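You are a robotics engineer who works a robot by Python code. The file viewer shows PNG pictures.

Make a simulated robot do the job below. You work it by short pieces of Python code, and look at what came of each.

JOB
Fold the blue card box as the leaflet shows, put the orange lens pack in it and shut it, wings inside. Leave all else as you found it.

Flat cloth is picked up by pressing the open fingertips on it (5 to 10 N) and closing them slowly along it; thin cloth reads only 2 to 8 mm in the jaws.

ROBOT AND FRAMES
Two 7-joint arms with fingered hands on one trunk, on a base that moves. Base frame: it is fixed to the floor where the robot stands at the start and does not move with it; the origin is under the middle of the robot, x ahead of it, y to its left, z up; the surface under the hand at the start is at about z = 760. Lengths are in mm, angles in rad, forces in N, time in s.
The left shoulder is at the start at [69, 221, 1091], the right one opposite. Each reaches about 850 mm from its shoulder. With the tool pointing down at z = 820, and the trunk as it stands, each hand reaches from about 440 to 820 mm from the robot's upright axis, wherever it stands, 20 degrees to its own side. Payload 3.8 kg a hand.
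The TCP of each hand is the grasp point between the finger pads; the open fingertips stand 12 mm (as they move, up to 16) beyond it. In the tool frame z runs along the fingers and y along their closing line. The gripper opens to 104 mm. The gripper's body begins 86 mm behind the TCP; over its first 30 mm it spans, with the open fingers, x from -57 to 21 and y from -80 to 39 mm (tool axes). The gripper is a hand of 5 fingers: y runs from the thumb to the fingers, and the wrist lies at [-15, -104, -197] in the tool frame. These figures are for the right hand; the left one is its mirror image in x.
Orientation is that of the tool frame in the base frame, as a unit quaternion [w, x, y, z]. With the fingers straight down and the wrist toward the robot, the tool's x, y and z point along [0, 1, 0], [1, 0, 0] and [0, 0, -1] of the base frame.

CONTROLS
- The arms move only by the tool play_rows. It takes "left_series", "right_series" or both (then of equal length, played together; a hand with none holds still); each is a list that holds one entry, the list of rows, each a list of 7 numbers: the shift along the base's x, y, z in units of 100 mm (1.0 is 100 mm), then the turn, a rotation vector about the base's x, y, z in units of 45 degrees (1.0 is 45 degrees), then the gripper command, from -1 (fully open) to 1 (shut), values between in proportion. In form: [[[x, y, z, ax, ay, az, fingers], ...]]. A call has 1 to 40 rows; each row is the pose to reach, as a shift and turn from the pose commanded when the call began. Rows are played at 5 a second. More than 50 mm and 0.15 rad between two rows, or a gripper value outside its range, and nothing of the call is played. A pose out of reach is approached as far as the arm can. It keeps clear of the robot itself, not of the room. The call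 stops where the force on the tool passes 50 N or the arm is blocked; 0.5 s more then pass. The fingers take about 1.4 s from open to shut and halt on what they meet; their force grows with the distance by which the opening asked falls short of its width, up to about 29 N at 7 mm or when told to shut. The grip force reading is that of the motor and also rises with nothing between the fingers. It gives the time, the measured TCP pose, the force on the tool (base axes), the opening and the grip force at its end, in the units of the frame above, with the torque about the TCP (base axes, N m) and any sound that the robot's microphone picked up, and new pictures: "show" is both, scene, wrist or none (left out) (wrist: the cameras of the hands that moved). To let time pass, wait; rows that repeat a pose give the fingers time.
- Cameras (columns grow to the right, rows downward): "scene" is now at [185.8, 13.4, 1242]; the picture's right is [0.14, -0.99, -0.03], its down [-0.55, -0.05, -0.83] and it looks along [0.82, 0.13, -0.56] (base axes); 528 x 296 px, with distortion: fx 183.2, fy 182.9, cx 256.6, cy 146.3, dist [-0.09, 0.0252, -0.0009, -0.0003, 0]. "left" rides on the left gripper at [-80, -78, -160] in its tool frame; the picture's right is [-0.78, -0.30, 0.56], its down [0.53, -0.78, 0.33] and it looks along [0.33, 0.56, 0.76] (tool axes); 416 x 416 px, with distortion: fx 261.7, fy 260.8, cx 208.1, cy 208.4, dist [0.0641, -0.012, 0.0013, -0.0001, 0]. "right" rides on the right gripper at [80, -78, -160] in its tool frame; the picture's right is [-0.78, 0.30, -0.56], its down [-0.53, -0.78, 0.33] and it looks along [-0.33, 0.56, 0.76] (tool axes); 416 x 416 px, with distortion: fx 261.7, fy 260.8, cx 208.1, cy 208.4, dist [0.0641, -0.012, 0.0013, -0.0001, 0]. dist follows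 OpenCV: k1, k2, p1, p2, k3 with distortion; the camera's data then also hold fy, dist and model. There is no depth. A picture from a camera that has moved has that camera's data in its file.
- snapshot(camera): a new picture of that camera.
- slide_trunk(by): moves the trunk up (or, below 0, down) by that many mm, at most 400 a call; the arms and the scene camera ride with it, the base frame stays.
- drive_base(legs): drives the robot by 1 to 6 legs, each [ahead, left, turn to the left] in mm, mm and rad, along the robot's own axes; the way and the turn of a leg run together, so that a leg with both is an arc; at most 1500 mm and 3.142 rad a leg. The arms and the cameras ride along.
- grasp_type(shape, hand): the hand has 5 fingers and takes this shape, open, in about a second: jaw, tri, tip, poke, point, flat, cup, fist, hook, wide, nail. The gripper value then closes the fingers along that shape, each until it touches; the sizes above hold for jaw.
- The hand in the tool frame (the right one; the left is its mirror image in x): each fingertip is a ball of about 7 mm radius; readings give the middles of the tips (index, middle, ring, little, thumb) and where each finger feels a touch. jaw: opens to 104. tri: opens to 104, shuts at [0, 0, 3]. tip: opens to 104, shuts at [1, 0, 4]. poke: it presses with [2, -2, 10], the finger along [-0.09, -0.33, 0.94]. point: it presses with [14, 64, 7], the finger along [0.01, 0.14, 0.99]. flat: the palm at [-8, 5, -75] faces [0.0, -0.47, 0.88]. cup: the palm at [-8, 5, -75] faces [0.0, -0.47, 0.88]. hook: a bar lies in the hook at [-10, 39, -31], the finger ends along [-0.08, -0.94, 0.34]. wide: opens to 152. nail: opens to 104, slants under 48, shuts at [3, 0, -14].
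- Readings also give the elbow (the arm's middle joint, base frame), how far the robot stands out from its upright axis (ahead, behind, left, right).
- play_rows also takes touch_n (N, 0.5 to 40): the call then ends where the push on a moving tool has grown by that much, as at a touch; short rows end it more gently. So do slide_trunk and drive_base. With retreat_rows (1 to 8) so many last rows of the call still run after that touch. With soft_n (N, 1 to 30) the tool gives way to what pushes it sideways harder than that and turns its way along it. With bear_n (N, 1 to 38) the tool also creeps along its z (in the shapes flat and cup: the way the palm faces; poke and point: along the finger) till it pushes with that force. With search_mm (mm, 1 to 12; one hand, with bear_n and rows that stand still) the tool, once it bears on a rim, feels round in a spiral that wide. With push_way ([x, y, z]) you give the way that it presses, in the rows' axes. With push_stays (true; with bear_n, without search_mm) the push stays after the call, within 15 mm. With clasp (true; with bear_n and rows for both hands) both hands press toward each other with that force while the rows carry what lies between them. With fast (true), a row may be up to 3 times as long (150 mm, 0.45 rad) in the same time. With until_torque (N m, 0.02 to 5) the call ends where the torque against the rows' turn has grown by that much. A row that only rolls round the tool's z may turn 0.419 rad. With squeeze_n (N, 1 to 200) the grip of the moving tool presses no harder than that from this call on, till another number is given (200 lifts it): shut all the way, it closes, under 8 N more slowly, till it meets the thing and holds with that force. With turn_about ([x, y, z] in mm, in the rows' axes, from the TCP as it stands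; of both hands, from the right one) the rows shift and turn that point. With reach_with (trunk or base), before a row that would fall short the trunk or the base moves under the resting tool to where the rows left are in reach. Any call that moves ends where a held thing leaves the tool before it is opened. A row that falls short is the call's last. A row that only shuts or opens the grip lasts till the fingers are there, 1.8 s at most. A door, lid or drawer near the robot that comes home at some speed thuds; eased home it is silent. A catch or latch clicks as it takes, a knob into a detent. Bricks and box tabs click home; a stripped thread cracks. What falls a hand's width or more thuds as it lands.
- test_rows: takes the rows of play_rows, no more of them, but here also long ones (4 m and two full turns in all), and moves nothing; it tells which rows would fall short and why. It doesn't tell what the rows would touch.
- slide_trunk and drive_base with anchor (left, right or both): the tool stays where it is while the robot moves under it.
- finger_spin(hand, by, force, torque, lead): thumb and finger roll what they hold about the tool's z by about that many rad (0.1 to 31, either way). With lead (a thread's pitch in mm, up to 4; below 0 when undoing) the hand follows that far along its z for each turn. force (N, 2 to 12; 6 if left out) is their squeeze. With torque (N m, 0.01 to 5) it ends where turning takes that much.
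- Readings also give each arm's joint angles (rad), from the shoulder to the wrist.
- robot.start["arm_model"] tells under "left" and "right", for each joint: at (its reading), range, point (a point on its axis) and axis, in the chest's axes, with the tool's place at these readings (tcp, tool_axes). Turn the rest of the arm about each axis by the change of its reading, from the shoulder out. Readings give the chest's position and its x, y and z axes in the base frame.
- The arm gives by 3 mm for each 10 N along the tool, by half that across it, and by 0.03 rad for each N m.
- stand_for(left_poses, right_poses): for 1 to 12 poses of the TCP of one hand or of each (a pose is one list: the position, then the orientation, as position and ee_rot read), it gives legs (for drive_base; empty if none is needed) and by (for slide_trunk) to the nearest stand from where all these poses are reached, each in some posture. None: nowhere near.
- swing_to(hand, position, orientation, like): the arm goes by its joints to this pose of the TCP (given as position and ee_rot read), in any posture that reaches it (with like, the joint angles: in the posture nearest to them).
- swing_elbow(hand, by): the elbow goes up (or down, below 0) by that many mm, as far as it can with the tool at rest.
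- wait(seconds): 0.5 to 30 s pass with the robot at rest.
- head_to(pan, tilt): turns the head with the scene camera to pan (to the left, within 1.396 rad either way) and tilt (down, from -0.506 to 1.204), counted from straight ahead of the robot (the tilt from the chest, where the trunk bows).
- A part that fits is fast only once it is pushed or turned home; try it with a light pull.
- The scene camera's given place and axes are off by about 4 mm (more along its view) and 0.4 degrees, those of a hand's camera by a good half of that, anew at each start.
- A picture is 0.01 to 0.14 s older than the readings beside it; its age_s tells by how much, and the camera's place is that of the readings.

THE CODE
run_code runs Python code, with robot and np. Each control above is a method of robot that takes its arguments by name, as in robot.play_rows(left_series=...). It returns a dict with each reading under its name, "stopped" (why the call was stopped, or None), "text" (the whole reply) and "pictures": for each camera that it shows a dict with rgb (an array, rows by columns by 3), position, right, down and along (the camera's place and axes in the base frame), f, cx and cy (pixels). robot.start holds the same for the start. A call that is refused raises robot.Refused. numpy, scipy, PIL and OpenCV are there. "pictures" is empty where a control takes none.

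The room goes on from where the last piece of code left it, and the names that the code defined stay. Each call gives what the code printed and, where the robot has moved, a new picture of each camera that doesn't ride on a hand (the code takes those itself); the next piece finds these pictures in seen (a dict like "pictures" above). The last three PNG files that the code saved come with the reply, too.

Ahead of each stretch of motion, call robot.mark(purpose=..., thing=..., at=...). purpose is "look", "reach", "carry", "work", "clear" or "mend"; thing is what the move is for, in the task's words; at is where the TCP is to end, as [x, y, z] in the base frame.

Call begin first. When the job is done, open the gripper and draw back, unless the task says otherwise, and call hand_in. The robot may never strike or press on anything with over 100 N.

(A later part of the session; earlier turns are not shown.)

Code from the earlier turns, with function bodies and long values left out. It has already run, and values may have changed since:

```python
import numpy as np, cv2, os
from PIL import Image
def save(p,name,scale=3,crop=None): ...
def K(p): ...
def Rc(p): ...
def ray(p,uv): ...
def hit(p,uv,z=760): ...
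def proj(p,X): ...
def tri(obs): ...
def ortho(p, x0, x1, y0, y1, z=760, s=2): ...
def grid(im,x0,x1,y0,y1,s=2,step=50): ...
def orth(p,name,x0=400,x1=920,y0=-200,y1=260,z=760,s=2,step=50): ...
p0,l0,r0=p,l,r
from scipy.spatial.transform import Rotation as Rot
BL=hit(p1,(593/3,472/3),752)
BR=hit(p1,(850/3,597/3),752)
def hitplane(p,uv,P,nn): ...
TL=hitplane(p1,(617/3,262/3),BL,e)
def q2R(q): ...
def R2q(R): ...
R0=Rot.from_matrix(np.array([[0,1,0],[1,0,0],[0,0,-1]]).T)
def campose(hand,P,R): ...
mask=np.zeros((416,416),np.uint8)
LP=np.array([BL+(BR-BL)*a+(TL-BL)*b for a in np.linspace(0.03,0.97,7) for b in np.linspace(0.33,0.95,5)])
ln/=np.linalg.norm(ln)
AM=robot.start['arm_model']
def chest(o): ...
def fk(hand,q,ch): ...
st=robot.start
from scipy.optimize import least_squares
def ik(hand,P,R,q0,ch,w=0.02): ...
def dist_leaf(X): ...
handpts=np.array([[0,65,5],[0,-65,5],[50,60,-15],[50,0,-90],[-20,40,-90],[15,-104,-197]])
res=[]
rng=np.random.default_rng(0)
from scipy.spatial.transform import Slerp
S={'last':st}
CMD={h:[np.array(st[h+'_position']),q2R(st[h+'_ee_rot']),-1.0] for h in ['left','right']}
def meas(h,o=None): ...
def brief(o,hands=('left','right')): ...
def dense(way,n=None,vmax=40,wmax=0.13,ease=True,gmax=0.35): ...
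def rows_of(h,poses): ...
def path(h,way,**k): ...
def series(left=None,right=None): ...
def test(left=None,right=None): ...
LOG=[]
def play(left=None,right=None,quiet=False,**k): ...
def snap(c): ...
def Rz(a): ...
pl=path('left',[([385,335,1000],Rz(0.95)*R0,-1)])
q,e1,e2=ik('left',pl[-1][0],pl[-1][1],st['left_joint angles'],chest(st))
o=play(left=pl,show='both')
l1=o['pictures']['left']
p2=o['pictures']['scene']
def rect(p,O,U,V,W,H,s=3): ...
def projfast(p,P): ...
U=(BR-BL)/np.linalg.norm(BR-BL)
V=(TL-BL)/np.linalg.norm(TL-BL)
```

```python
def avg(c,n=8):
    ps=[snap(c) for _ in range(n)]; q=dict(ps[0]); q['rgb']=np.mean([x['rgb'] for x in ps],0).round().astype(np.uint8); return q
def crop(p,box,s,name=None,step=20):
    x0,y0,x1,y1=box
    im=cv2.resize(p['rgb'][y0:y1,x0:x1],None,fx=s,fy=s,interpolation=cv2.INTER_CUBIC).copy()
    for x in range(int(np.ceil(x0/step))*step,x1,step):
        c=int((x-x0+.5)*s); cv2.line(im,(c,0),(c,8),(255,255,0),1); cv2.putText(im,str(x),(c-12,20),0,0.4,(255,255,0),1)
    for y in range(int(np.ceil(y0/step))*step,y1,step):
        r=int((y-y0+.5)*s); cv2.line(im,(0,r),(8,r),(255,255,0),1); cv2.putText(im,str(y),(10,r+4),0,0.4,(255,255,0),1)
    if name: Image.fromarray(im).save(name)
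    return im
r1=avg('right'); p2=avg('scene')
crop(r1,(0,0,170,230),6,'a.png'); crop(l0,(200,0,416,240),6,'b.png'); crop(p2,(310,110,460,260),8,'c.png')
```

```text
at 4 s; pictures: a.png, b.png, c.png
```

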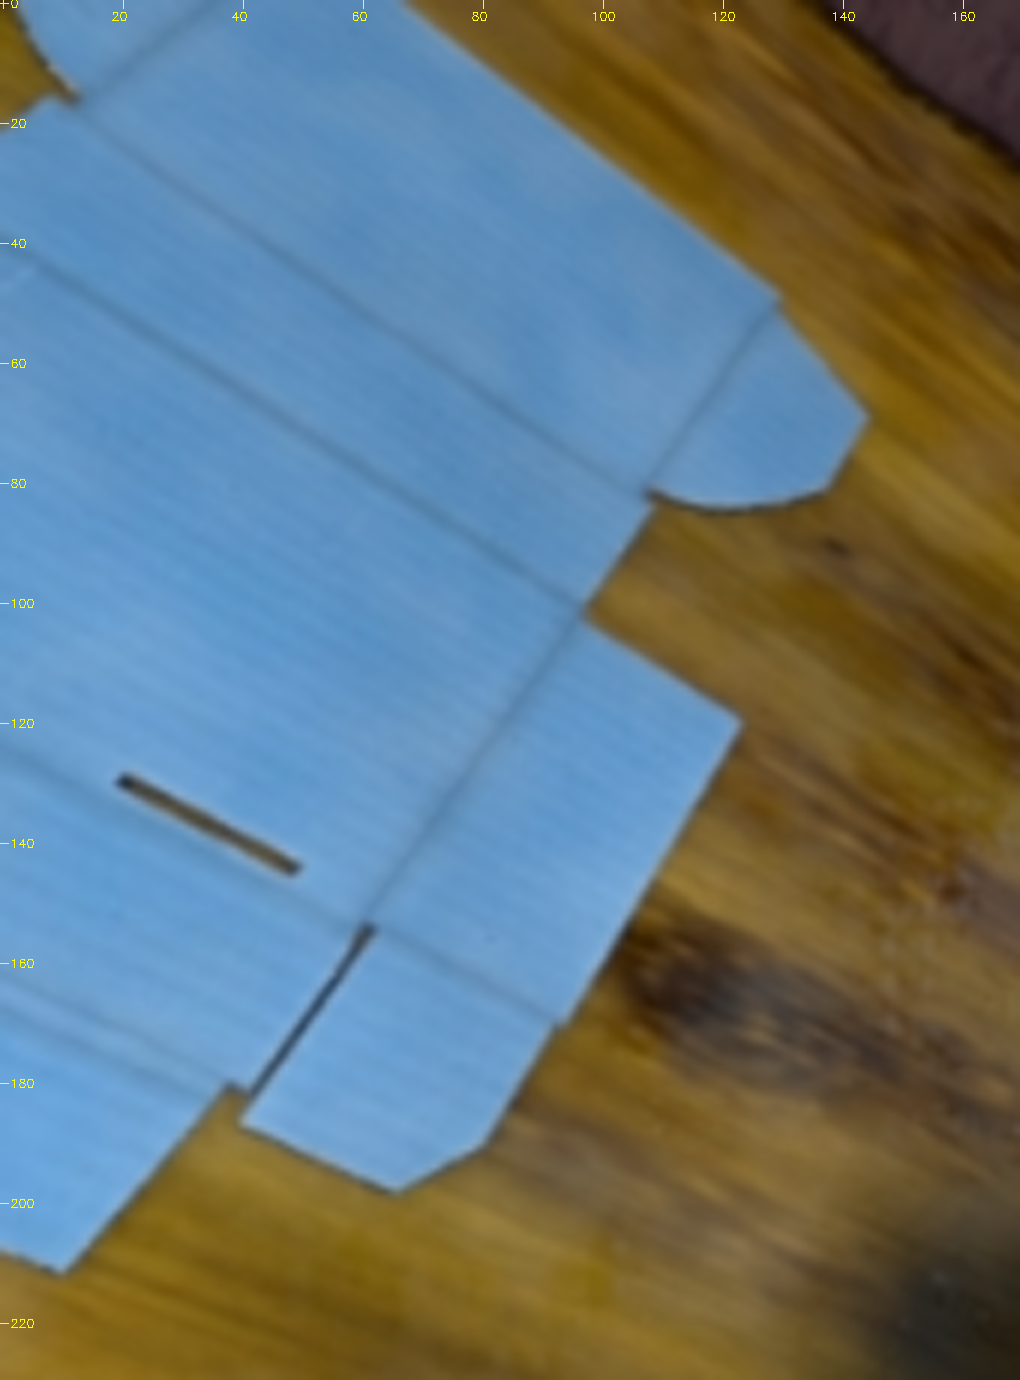

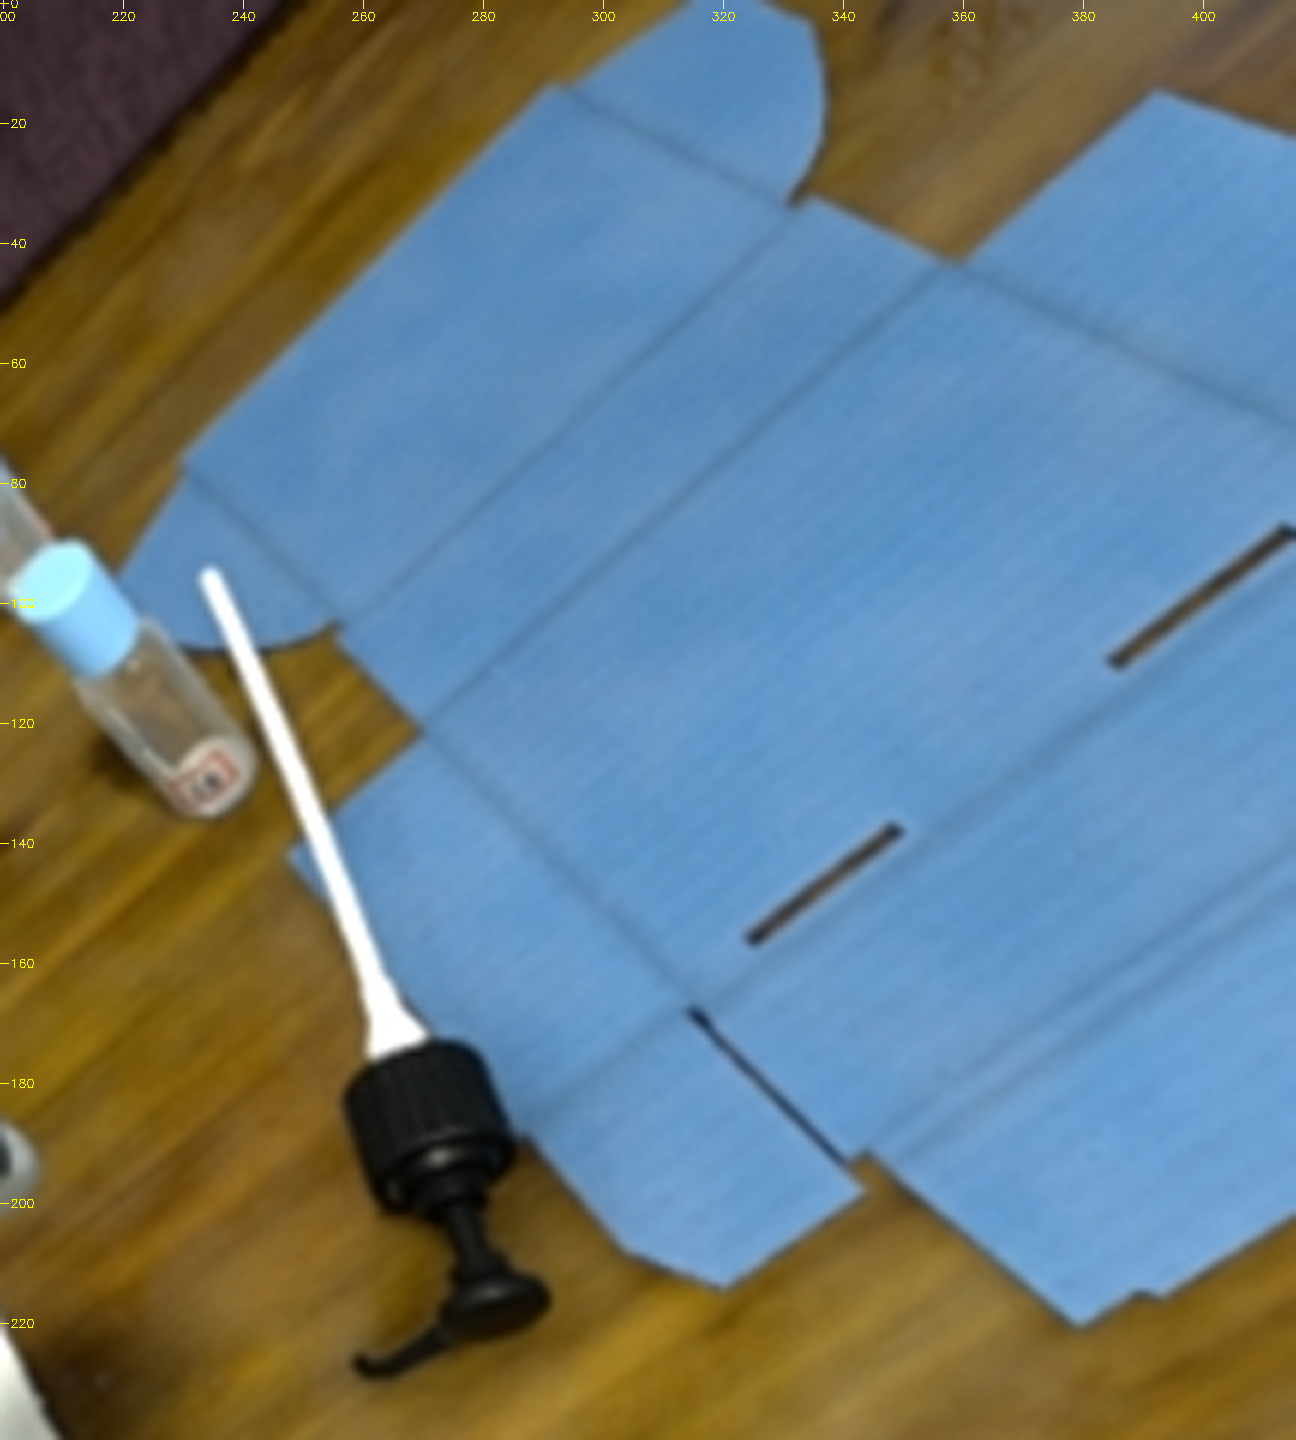

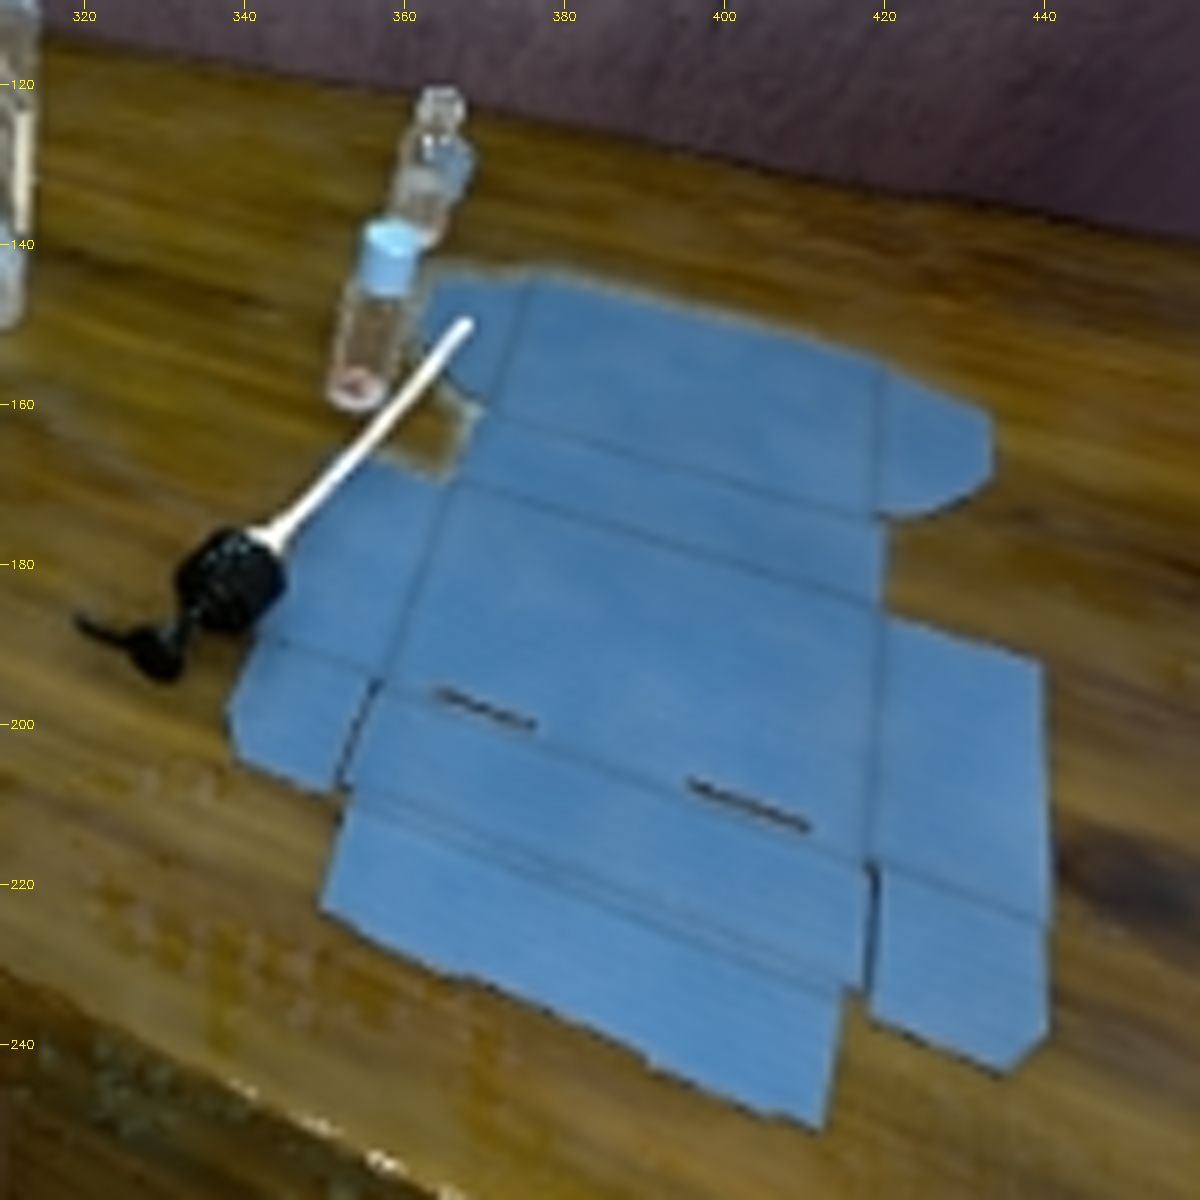

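```python
A=lambda x,y:(r1,np.array([x/6-.5,y/6-.5]))
B=lambda x,y:(l0,np.array([200+x/6-.5,y/6-.5]))
C=lambda x,y:(p2,np.array([310+x/8-.5,110+y/8-.5]))
pts={'baseBR':[A(583,612),B(955,262),C(884,610)],
'baseBL':[B(422,733),C(453,482)],
'baseFR':[A(367,922),C(872,860)],
'baseFL':[B(692,1007),C(378,680)],
'sideR_back':[A(744,720),B(1160,88),C(1045,662)],
'sideR_front':[A(567,1028),C(1055,925)],
'sideL_back':[B(287,853)],
'earR_in':[A(238,1126),C(869,1019)],
'earR_out':[A(397,1195),C(1005,1076)],
'earR_out2':[A(487,1146),C(1050,1033)],
'earL_in':[B(868,1191),C(330,797)],
'earL_out':[B(724,1290),C(237,760)],
'earL_out2':[B(622,1251),C(226,712)],
'innerR':[A(63,1275),C(822,1132)],
'innerL':[B(1079,1329),C(318,908)],
'frontTopR':[A(229,1083),C(843,985)],
'frontTopL':[B(866,1151),C(355,788)],
'lidHingeR':[A(645,492),B(790,208),C(880,517)],
'lidHingeL':[A(78,100),B(342,626),C(490,412)],
'lidR':[A(783,297),B(555,82),C(887,368)],
'lidL':[B(180,462),C(530,275)],
'wingR1':[A(871,417),C(992,415)],
'wingR2':[A(829,488),B(808,20),C(994,468)],
'slotR_in':[A(119,778),B(1111,665),C(688,782)],
'slotR_out':[A(299,871),B(1291,528),C(810,828)],
'slotL_in':[B(900,828),C(536,726)],
'slotL_out':[B(748,941),C(434,692)],
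'straw':[B(208,570),C(470,319)],
'collar':[B(428,1120),C(230,580)],
'head':[B(497,1303),C(158,655)],
'bottle':[B(48,582),C(390,238)],
}
TP={}
for k,v in pts.items():
    if len(v)>1:
        X,e=tri(v); TP[k]=X; print(k,X.round(1),np.abs(e).max())
    else: print(k,hit(*v[0],752).round(1))
```

```text
baseBR [708.3 -31.3 753.9] 1.2
baseBL [690.2 125.9 755.1] 0.4
baseFR [589.2 -44.1 752.7] 1.1
baseFL [563.  113.9 764.3] 0.3
sideR_back [709.9 -79.6 755.6] 1.1
sideR_front [593.9 -91.9 753.2] 1.7
sideL_back [687.  174.1 752. ]
earR_in [529.1 -52.8 751.9] 1.3
earR_out [533.2 -85.9 750.9] 1.2
earR_out2 [555.1 -94.3 751.3] 1.3
earL_in [503.4 109.1 766.2] 0.3
earL_out [500.9 141.8 764.1] 0.5
earL_out2 [523.5 155.  757.1] 0.4
innerR [483.5 -48.1 752.5] 1.3
innerL [460.   96.2 767.4] 0.3
frontTopR [537.8 -45.3 750.1] 1.5
frontTopL [511.9 104.2 765.4] 0.8
lidHingeR [763.1 -21.5 752.2] 1.3
lidHingeL [751.7 126.9 747.6] 0.6
lidR [875.7 -10.8 749.7] 1.3
lidL [850.2 139.2 759. ] 0.2
wingR1 [864.6 -51.8 745.3] 1.1
wingR2 [816.4 -56.1 752.8] 2.0
slotR_in [585.8  10.3 754.4] 1.1
slotR_out [589.6 -26.7 754.3] 1.1
slotL_in [570.3  61.4 768.7] 0.3
slotL_out [572.8  96.  759.6] 0.5
straw [775.  149.3 777.6] 0.0
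collar [567.8 175.  777. ] 0.0
head [518.2 181.8 777.4] 0.3
bottle [728.5 181.4 842.1] 0.7
at 4 s; pictures: none, as the robot has not moved
```

```python
for k,v in pts.items():
    w=[x for x in v if x[0] is not p2]
    if len(w)>1:
        X,e=tri(w); print(k,X.round(1),np.abs(e).max())
ZT=752
H={k:[ (('r' if x[0] is r1 else 'l' if x[0] is l0 else 's'),hit(*x,ZT)) for x in v] for k,v in pts.items()}
O=np.array([585.9,8.6]); 
th=np.arctan2(-(689.5-707),157)
for cam in 'lrs':
    print(cam)
    for k,v in H.items():
        for c,X in v:
            if c==cam:
                d=X[:2]-np.array([573.,36.]); t=0.098
                print('  ',k,X[:2].round(1),np.round([d@[np.cos(t),np.sin(t)],d@[-np.sin(t),np.cos(t)]],1))
```

```text
baseBR [708.1 -32.3 753. ] 0.3
sideR_back [709.9 -80.7 754.6] 0.4
lidHingeR [763.1 -21.9 750.8] 0.6
lidHingeL [751.7 126.9 747.2] 0.3
lidR [875.6 -10.8 750.5] 1.0
wingR2 [815.9 -57.5 751.6] 0.9
slotR_in [585.7   9.5 752.9] 0.1
slotR_out [589.4 -27.9 753.3] 0.0
l
   baseBR [709.8 -32.9] [129.4 -81.9]
   baseBL [692.5 126.2] [127.7  78. ]
   baseFL [570.1 113.4] [ 4.7 77.3]
   sideR_back [713.4 -82.5] [ 128.1 -131.7]
   sideL_back [687.  174.1] [126.9 126.3]
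   earL_in [509.1 108.3] [-56.5  78.2]
   earL_out [505.5 142.6] [-56.7 112.7]
   earL_out2 [525.6 155.9] [-35.5 123.9]
   innerL [464.3  94.7] [-102.4   69. ]
   frontTopL [517.2 103.8] [-48.9  72.9]
   lidHingeR [763.6 -21.6] [184.  -75.9]
   lidHingeL [747.1 127.1] [182.2  73.6]
   lidR [876.8 -10.6] [297.8 -76.1]
   lidL [860.9 139.3] [296.6  74.6]
   wingR2 [818.4 -57.8] [ 235.1 -117.4]
   slotR_in [586.1   9.1] [ 10.5 -28. ]
   slotR_out [590.2 -28.5] [ 10.8 -65.9]
   slotL_in [580.4  57.9] [ 9.5 21. ]
   slotL_out [577.   95.6] [ 9.8 58.9]
   straw [807.7 150.3] [244.7  90.8]
   collar [583.8 178. ] [ 24.6 140.2]
   head [530.3 185.8] [-27.8 153.3]
   bottle [859.8 197.5] [301.3 132.7]
r
   baseBR [708.2 -32.3] [127.9 -81.2]
   baseFR [588.1 -45. ] [  7.1 -82.1]
   sideR_back [711.3 -80.5] [ 126.3 -129.5]
   sideR_front [592.3 -93.4] [   6.5 -130.6]
   earR_in [527.6 -53.9] [-54.  -85.1]
   earR_out [531.4 -87.1] [ -53.4 -118.4]
   earR_out2 [553.2 -95.6] [ -32.6 -129. ]
   innerR [482.4 -49.1] [-98.5 -75.8]
   frontTopR [535.3 -47. ] [-45.6 -78.9]
   lidHingeR [760.3 -22.6] [180.7 -76.6]
   lidHingeL [746.4 123.5] [181.1  70.1]
   lidR [870.6 -12. ] [291.5 -76.9]
   wingR1 [853.  -53.9] [ 269.9 -116.9]
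   wingR2 [812.6 -58.1] [ 229.3 -117.1]
   slotR_in [586.3   9.8] [ 10.6 -27.4]
   slotR_out [590.2 -27.6] [ 10.9 -65. ]
s
   baseBR [712.9 -29.9] [132.8 -79.2]
   baseBL [694.4 126. ] [129.6  77.7]
   baseFR [591.7 -43.5] [ 10.8 -81. ]
   baseFL [573.9 115. ] [ 8.6 78.5]
   sideR_back [716.4 -79.2] [ 131.5 -128.7]
   sideR_front [597.8 -91.2] [  12.2 -129. ]
   earR_in [530.7 -51.8] [-50.7 -83.3]
   earR_out [533.9 -84.7] [ -50.7 -116.3]
   earR_out2 [556.4 -93.2] [ -29.2 -126.9]
   earL_in [514.  110.2] [-51.4  79.6]
   earL_out [510.  143.2] [-52.2 112.9]
   earL_out2 [527.8 155.4] [-33.3 123.2]
   innerR [485.4 -47.2] [-95.4 -74.3]
   innerL [470.1  96.9] [-96.4  70.7]
   frontTopR [538.3 -43.8] [-42.3 -76.1]
   frontTopL [522.6 104.5] [-43.4  73.1]
   lidHingeR [766.3 -21.2] [186.8 -75.9]
   lidHingeL [747.4 126.5] [182.4  73. ]
   lidR [870.2 -10.1] [291.3 -75. ]
   lidL [859.6 140.3] [295.4  75.7]
   wingR1 [858.4 -50.1] [ 275.6 -113.6]
   wingR2 [821.8 -54.1] [ 238.8 -114. ]
   slotR_in [590.3  11.6] [ 14.9 -26. ]
   slotR_out [593.6 -25.3] [ 14.5 -63. ]
   slotL_in [585.3  61.1] [14.7 23.8]
   slotL_out [580.   96.1] [12.8 59.2]
   straw [809.4 154.1] [246.8  94.4]
   collar [590.1 181.2] [ 31.2 142.8]
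   head [538.3 188. ] [-19.7 154.6]
   bottle [855.5 208.1] [297.9 143.6]
at 4 s; pictures: none, as the robot has not moved
```

```python
a=crop(p0,(360,100,528,240),6); b=crop(r1,(140,140,416,416),4)
Image.fromarray(a).save('a.png');Image.fromarray(b).save('b.png')
i1=grid(ortho(r1,330,530,-380,320,752,2),330,530,-380,320,2); i2=grid(ortho(l0,330,530,-380,320,752,2),330,530,-380,320,2); i3=grid(ortho(p0,330,530,-380,320,752,2),330,530,-380,320,2)
Image.fromarray(np.vstack([i1,i2,i3])).save('c.png')
print('cabinet',tri([(r1,np.array([430/2,730/2])),(p0,np.array([1335/3,788/3]))]))
```

```text
cabinet (array([ 412.48122384, -370.7292938 ,  795.39583475]), [array([2.2, 1.9]), array([-2.3, -0.4])])
at 4 s; pictures: a.png, b.png, c.png
```

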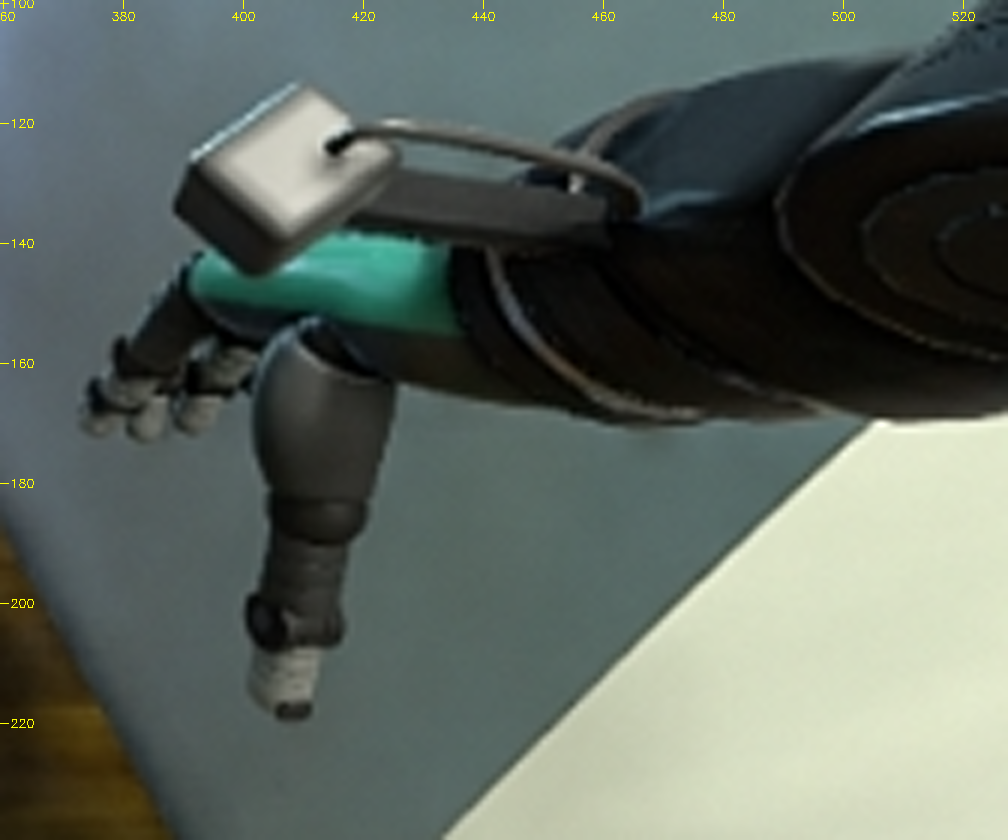

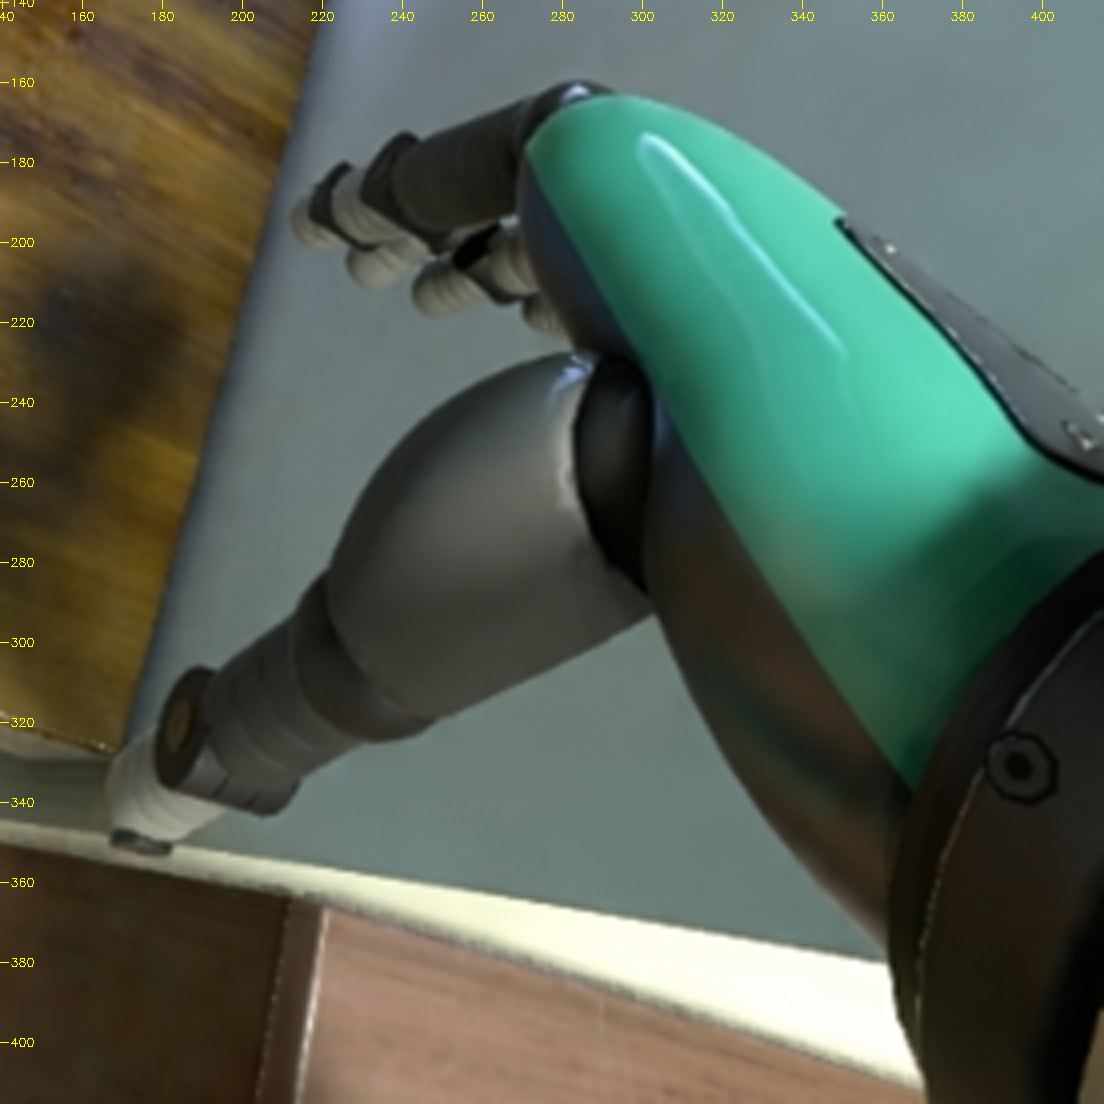

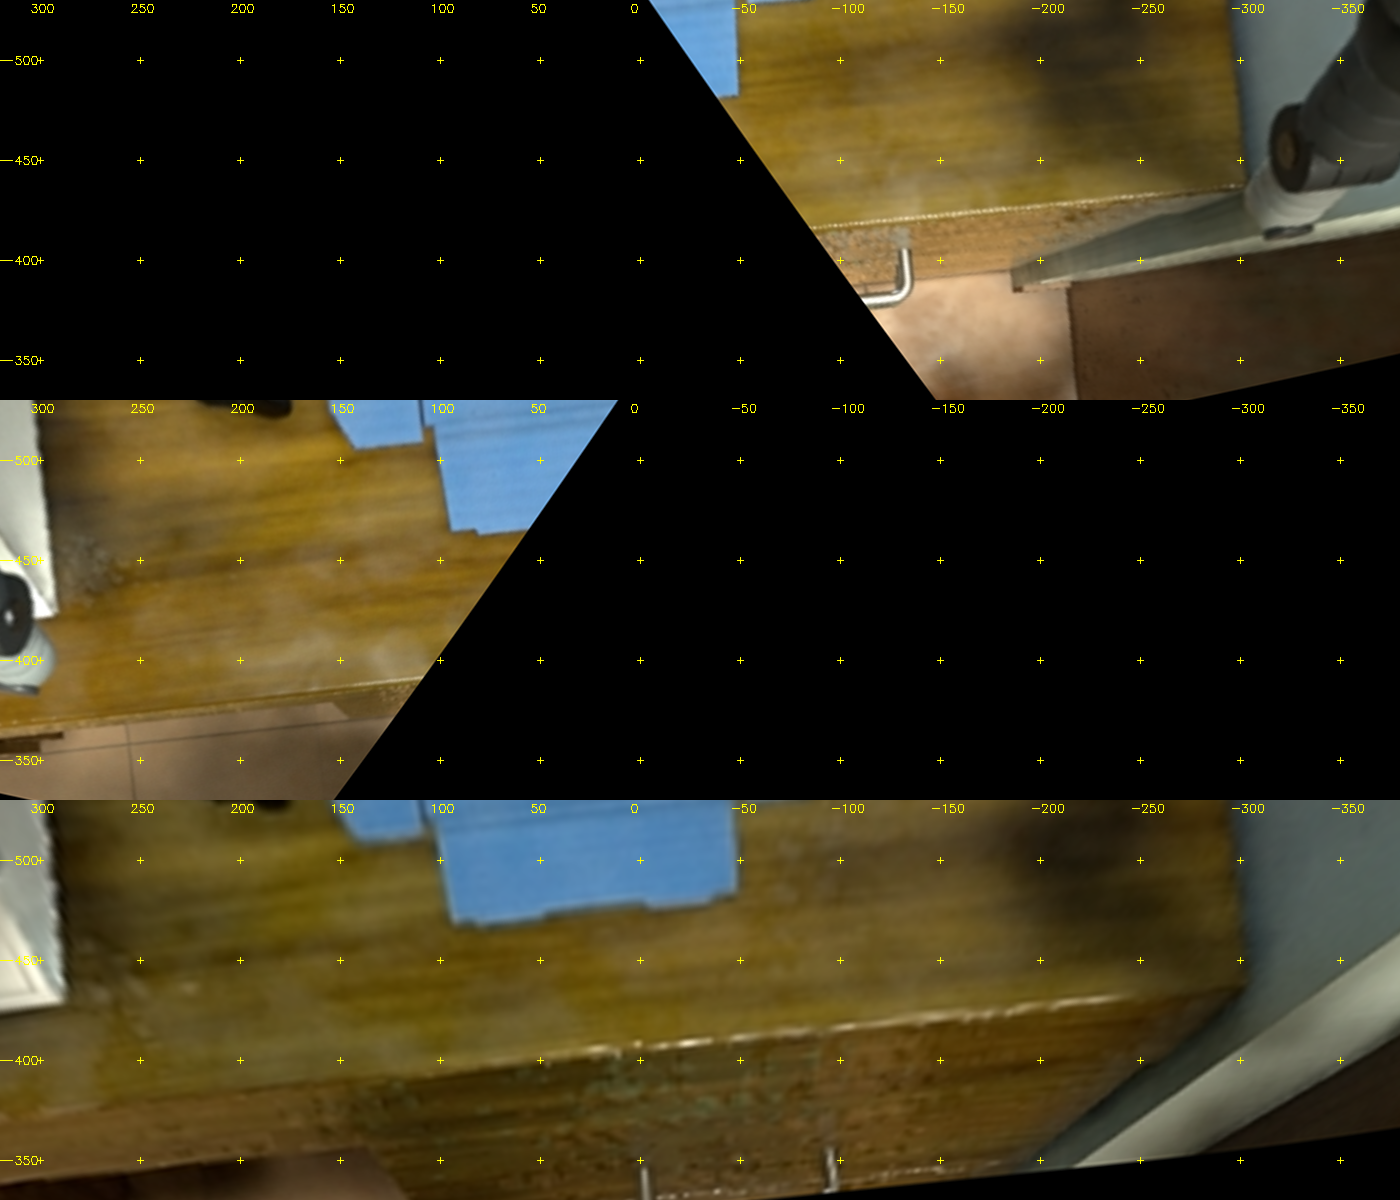

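```python
Pa=lambda x,y:(p0,np.array([360+x/6-.5,100+y/6-.5]))
Pb=lambda x,y:(r1,np.array([140+x/4-.5,140+y/4-.5]))
Pr,Rr=meas('right',st)
for k,(a_,b_) in dict(ttip=((282,690),(150,785)),tIP=((295,618),(230,740)),tMCP=((318,510),(385,660)),tmeta=((322,410),(480,530)),tbase=((335,350),(620,470)),iMCP=((205,265),(570,140)),iPIP=((135,365),(410,185)),iDIP=((112,392),(345,200)),itip=((98,420),(315,220)),mtip=((147,420),(375,262)),rtip=((195,415),(437,290))).items():
    X,e=tri([Pa(*a_),Pb(*b_)]); print(k,Rr.inv().apply(X-Pr).round(),np.abs(e).max())
print('wall corner',tri([(r1,np.array([140+800/4,140+950/4]))][:1]+[(p0,np.array([360+650/6,100+620/6]))]))
# vertical wall corner: intersect the two planes
def plane(p,u1,u2):
    n=np.cross(ray(p,u1),ray(p,u2)); return n/np.linalg.norm(n),np.array(p['position'])
n1,o1=plane(r1,(140+200/4,140+848/4),(140+880/4,140+962/4)); n2,o2=plane(p0,(360+445/6,100+838/6),(360+870/6,100+425/6))
for z in (800,1000): print(np.linalg.solve(np.array([n1,n2,[0,0,1]]),[n1@o1,n2@o2,z]))
print('cab top edge',hit(p0,(1335/3,788/3),795),hit(p0,(1440/3,888/3),795),hit(r1,(430/2,730/2),795),hit(r1,(415/2,830/2),795))
```

```text
ttip [ -3. -54.   8.] 0.9
tIP [ -0. -47. -16.] 0.1
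tMCP [  2. -38. -49.] 1.5
tmeta [ 13. -32. -78.] 2.5
tbase [ 14. -28. -95.] 0.4
iMCP [  34.   -1. -100.] 5.6
iPIP [  3.  58. -22.] 1.5
iDIP [ 11.  51. -15.] 1.3
itip [ 7. 59.  4.] 1.2
mtip [-7. 55. -1.] 0.9
rtip [-22.  54.  -5.] 0.1
wall corner (array([ 411.12758849, -305.36051391, 1005.97647016]), [array([-14.5,  -1.7]), array([ 5.3, -3.3])])
[ 412.62521913 -311.21540078  800.        ]
[ 412.46906182 -307.683835   1000.        ]
cab top edge [ 412.46451558 -375.61732988  795.        ] [ 358.86981342 -395.29964617  795.        ] [ 413.49432875 -366.77478295  795.        ] [ 361.45831525 -373.58559633  795.        ]
at 4 s; pictures: none, as the robot has not moved
```

```python
TH=0.107; TO=np.array([404.4,-0.2,752.]); RT=Rz(TH)
def T2B(p): return TO+RT.apply(np.array(p,float))
def B2T(p): return RT.inv().apply(np.array(p,float)-TO)
d2r=np.pi/180
def ori(h,yaw=0,pitch=0,roll=0):
    """yaw inward +, pitch up + (fingers point more ahead), roll + (fingers point more inward); degrees, table frame"""
    s=1 if h=='right' else -1
    return RT*Rz(s*yaw*d2r)*Rot.from_rotvec([s*roll*d2r,0,0])*Rot.from_rotvec([0,-pitch*d2r,0])*R0
def mir(h,p): 
    p=np.array(p,float).copy()
    if h=='left': p[...,0]*=-1
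    return p
TIP=np.array([14,63,0.])
def tcp_for(h,tipT,R,tip=None): return T2B(tipT)-R.apply(mir(h,TIP if tip is None else tip))
keys=[('left','drag0',(177+60,15,9),(45,-10,0)),('left','hold',(60,0,9),(60,-20,0)),('right','side0',(-11,-135,-12),(50,15,15)),('right','side1',(30,-50,40),(50,5,10)),
('right','hold',(60,0,9),(60,-20,0)),('left','side0',(-11,135,-12),(50,15,15)),('right','ear0',(-45,-100,25),(30,-10,0)),('right','front0',(-112,0,-15),(10,30,0)),('right','front1',(40,0,40),(10,-20,0))]
c0,A0=chest(st)
for bx in (0,-80,-130):
  for dz in (0,):
    ch=(c0+[bx,0,dz],A0); print('base',bx,dz)
    for h,n_,t,o_ in keys:
        R=ori(h,*o_); P=tcp_for(h,t,R)
        q,e1,e2=ik(h,P,R,[0.4,0.5,-0.2,1.9,0.4,-1.2,0.4],ch)
        pt=fk(h,q,ch)[2]
        print(' ',h,n_,round(e1,1),round(e2,2),q.round(2),'elbow',pt[3].round(),'wrist',pt[5].round())
```

```text
base 0 0
  left drag0 0.0 0.0 [ 0.89  0.24 -0.5   1.46  0.61 -1.49 -0.18] elbow [270. 278. 885.] wrist [555. 145. 984.]
  left hold 0.0 0.0 [ 0.71  0.36 -0.64  1.96  0.69 -1.8  -0.08] elbow [226. 306. 859.] wrist [ 435.   96. 1004.]
  right side0 0.0 0.0 [-0.1   0.43  0.2   2.05  1.32 -1.37 -0.81] elbow [  18. -347.  832.] wrist [ 344. -349.  875.]
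  right side1 0.0 0.0 [ 0.28  0.61 -0.24  2.18  1.08 -1.36 -0.3 ] elbow [ 117. -382.  851.] wrist [ 387. -233.  966.]
  right hold 0.0 0.0 [ 0.77  0.33 -0.66  1.87  0.76 -1.79 -0.28] elbow [ 241. -297.  866.] wrist [ 454.  -88. 1004.]
  left side0 0.0 0.0 [-0.39  0.39  0.25  2.28  1.22 -1.14 -0.68] elbow [-57. 338. 854.] wrist [272. 328. 875.]
  right ear0 9.8 0.05 [ 0.14  0.79 -0.28  2.51  0.75 -1.57  0.21] elbow [  85. -422.  878.] wrist [ 301. -205.  998.]
  right front0 0.0 0.0 [-0.26  0.83 -1.14  2.37 -1.3  -1.02  1.46] elbow [ -16. -419.  892.] wrist [  67. -108.  824.]
  right front1 0.0 0.0 [ 0.72  0.3  -0.77  2.15  0.48 -2.01  0.71] elbow [ 228. -287.  854.] wrist [ 366.  -49. 1034.]
base -80 0
  left drag0 0.1 0.0 [ 1.14  0.08 -0.44  0.94  0.57 -1.35 -0.37] elbow [240. 231. 939.] wrist [555. 145. 984.]
  left hold 0.0 0.0 [ 0.87  0.24 -0.6   1.62  0.68 -1.74 -0.24] elbow [187. 274. 881.] wrist [ 435.   96. 1004.]
  right side0 0.0 0.0 [ 0.2   0.44  0.07  1.79  1.29 -1.38 -0.8 ] elbow [  18. -347.  828.] wrist [ 344. -349.  875.]
  right side1 0.0 0.0 [ 0.53  0.46 -0.28  1.87  1.07 -1.43 -0.41] elbow [ 100. -344.  849.] wrist [ 387. -233.  966.]
  right hold 0.0 0.0 [ 0.93  0.2  -0.62  1.52  0.73 -1.73 -0.46] elbow [ 199. -263.  891.] wrist [ 454.  -88. 1004.]
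  left side0 0.0 0.0 [-0.08  0.47  0.11  2.06  1.21 -1.15 -0.59] elbow [-54. 357. 836.] wrist [272. 328. 875.]
  right ear0 0.0 0.0 [ 0.36  0.69 -0.34  2.31  0.74 -1.59  0.12] elbow [  52. -398.  866.] wrist [ 282. -205. 1000.]
  right front0 0.0 0.0 [-0.76  0.01 -0.41  2.33 -0.41 -0.24  0.08] elbow [-235. -212.  903.] wrist [  67. -108.  824.]
  right front1 0.0 0.0 [ 0.77  0.13 -0.62  1.87  0.36 -1.95  0.46] elbow [ 167. -243.  859.] wrist [ 366.  -49. 1034.]
base -130 0
  left drag0 3.1 0.02 [ 1.49 -0.09 -0.3   0.21  0.53 -1.08 -0.6 ] elbow [ 226.  186. 1038.] wrist [549. 145. 984.]
  left hold 0.0 0.0 [ 0.99  0.16 -0.57  1.37  0.65 -1.68 -0.35] elbow [162. 251. 902.] wrist [ 435.   96. 1004.]
  right side0 0.0 0.0 [ 0.39  0.4   0.01  1.59  1.26 -1.4  -0.84] elbow [  18. -336.  833.] wrist [ 344. -349.  875.]
  right side1 0.0 0.0 [ 0.67  0.37 -0.29  1.65  1.04 -1.45 -0.5 ] elbow [  88. -320.  859.] wrist [ 387. -233.  966.]
  right hold 0.0 0.0 [ 1.05  0.11 -0.58  1.24  0.69 -1.67 -0.58] elbow [ 174. -237.  916.] wrist [ 454.  -88. 1004.]
  left side0 0.0 0.0 [ 0.12  0.47  0.03  1.9   1.2  -1.16 -0.59] elbow [-54. 354. 830.] wrist [272. 328. 875.]
  right ear0 0.0 0.0 [ 0.5   0.6  -0.38  2.13  0.74 -1.59  0.05] elbow [  37. -378.  863.] wrist [ 282. -205. 1000.]
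  right front0 0.0 0.0 [-0.51  0.12 -0.44  2.27 -0.49 -0.42  0.32] elbow [-231. -244.  854.] wrist [  67. -108.  824.]
  right front1 0.0 0.0 [ 0.88  0.09 -0.59  1.66  0.37 -1.87  0.39] elbow [ 141. -231.  878.] wrist [ 366.  -49. 1035.]
at 4 s; pictures: none, as the robot has not moved
```

```python
robot.mark(purpose='reach',thing='blue card box',at=[453,-206,980])
o=robot.grasp_type(shape='point',hand='right'); S['last']=o; print(o['right_fingertips'],o['right_gripper_width'],o['right_position'])
robot.mark(purpose='look',thing='cabinet beside the right elbow',at=[453,-206,980])
o=robot.head_to(pan=-0.95,tilt=0.65); S['last']=o
p3=avg('scene',4); r2=avg('right',4)
save(p3,'a.png',3); crop(r2,(140,140,416,416),4,'b.png')
```

```text
[[13.9, 66.8, -2.4], [-9.1, -7.6, -51.7], [-24.9, -9.9, -58.7], [-37.7, -11.5, -62.4], [18.8, 34.8, -27.0]] 0.2 [452.3, -205.6, 979.9]
at 8 s; pictures: scene, a.png, b.png
```

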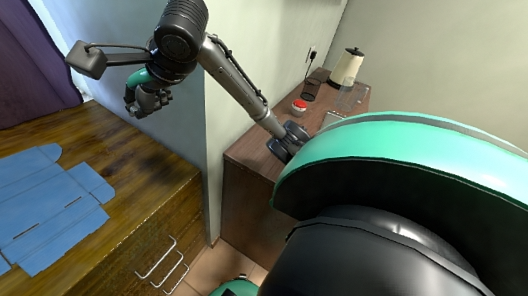

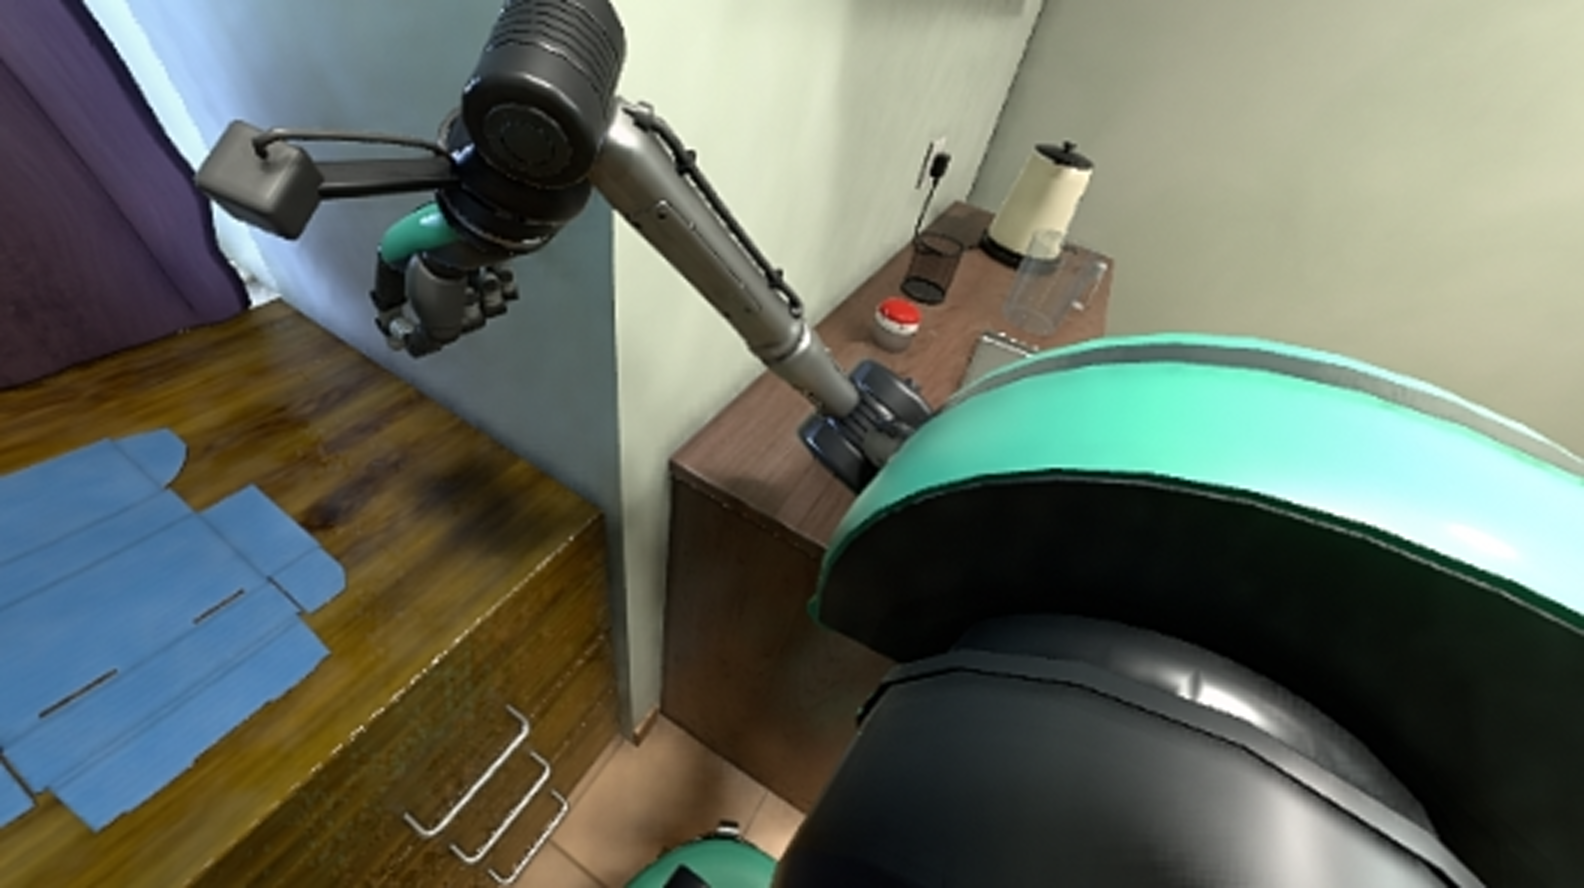

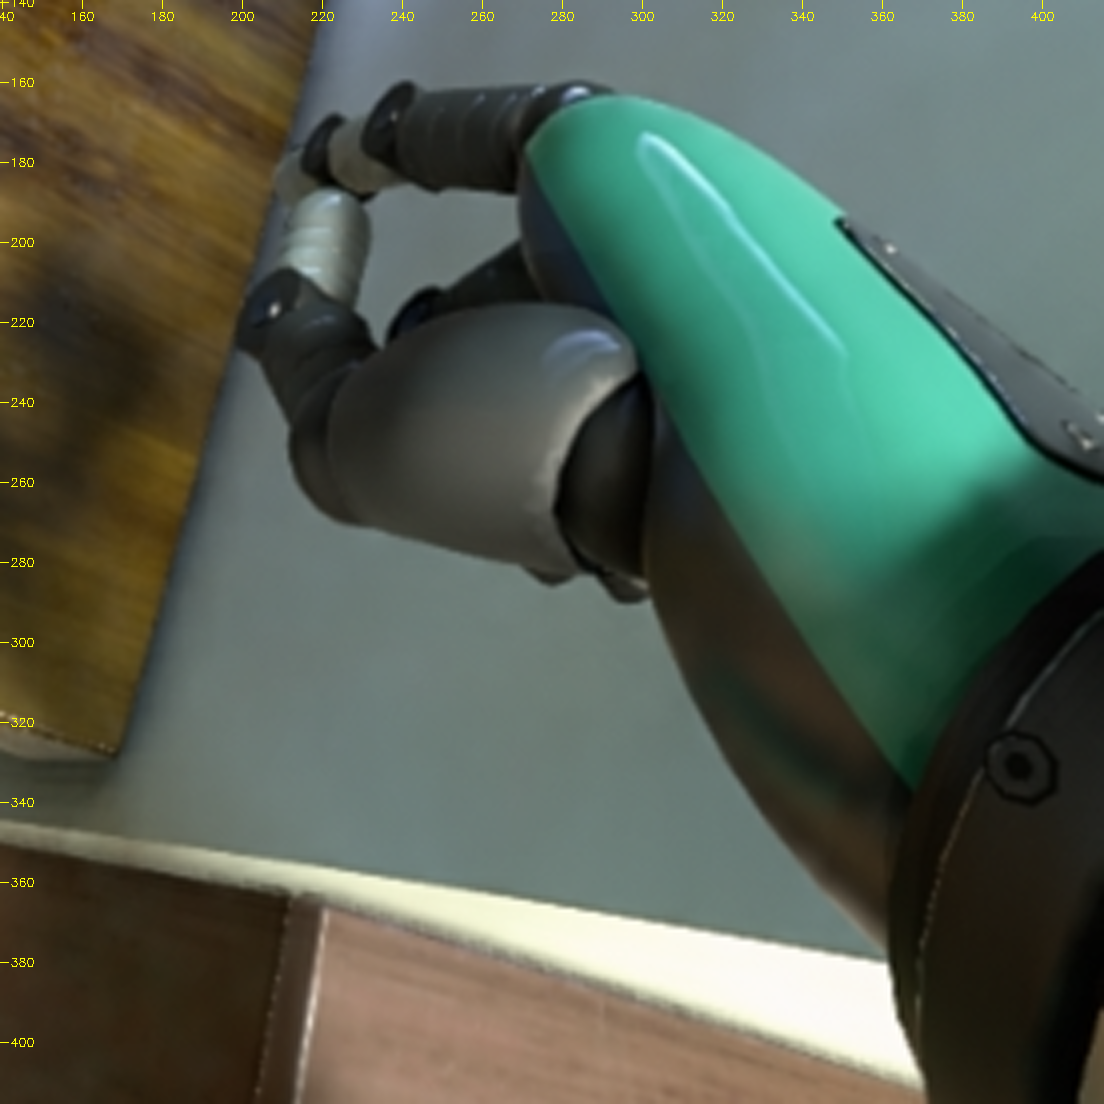

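```python
for uv in [(672,462),(825,548),(955,202),(1112,260),(985,335),(897,335)]: print(hit(p3,np.array(uv)/3,795).round())
robot.mark(purpose='reach',thing='blue card box',at=[353,-206,1050])
o=robot.slide_trunk(by=70); S['last']=o; print(o['stopped'],o['chest position'],o['chest axes'])
o=robot.drive_base(legs=[[-100,0,0]]); S['last']=o; brief(o); print(o['robot x, y, heading'],o['chest position'])
o=robot.head_to(pan=0.0,tilt=0.72); S['last']=o
for h in ('left','right'): CMD[h]=[*meas(h),CMD[h][2]]
p4=avg('scene',4); save(p4,'a.png',3)
```

```text
[ 401. -375.  795.]
[ 218. -396.  795.]
[  522. -1533.   795.]
[  121. -1597.   795.]
[ 238. -942.  795.]
[ 343. -812.  795.]
None [5.3, 0.2, 1171.1] [[0.9928, 0.0, -0.1199], [0.0, 1.0, 0.0], [0.1199, 0.0, 0.9928]]
t 10.8 stopped None {}
  left [286.1, 334.9, 1070.9] [0.0, 0.305, 0.952, 0.001] F [0.1, -0.1, 0.5] T [-0.01, 0.0, -0.01] w 103.9 g 0.0 elb [15.1, 505.5, 1176.1]
  right [353.0, -205.5, 1048.1] [0.0, 0.707, 0.707, -0.002] F [0.0, 0.3, -0.1] T [0.0, 0.01, 0.01] w 0.2 g 0.0 elb [107.8, -410.6, 1013.0]
[-101.4, -0.9, -0.002] [-96.0, 0.5, 1171.8]
at 12 s; pictures: scene, a.png
```

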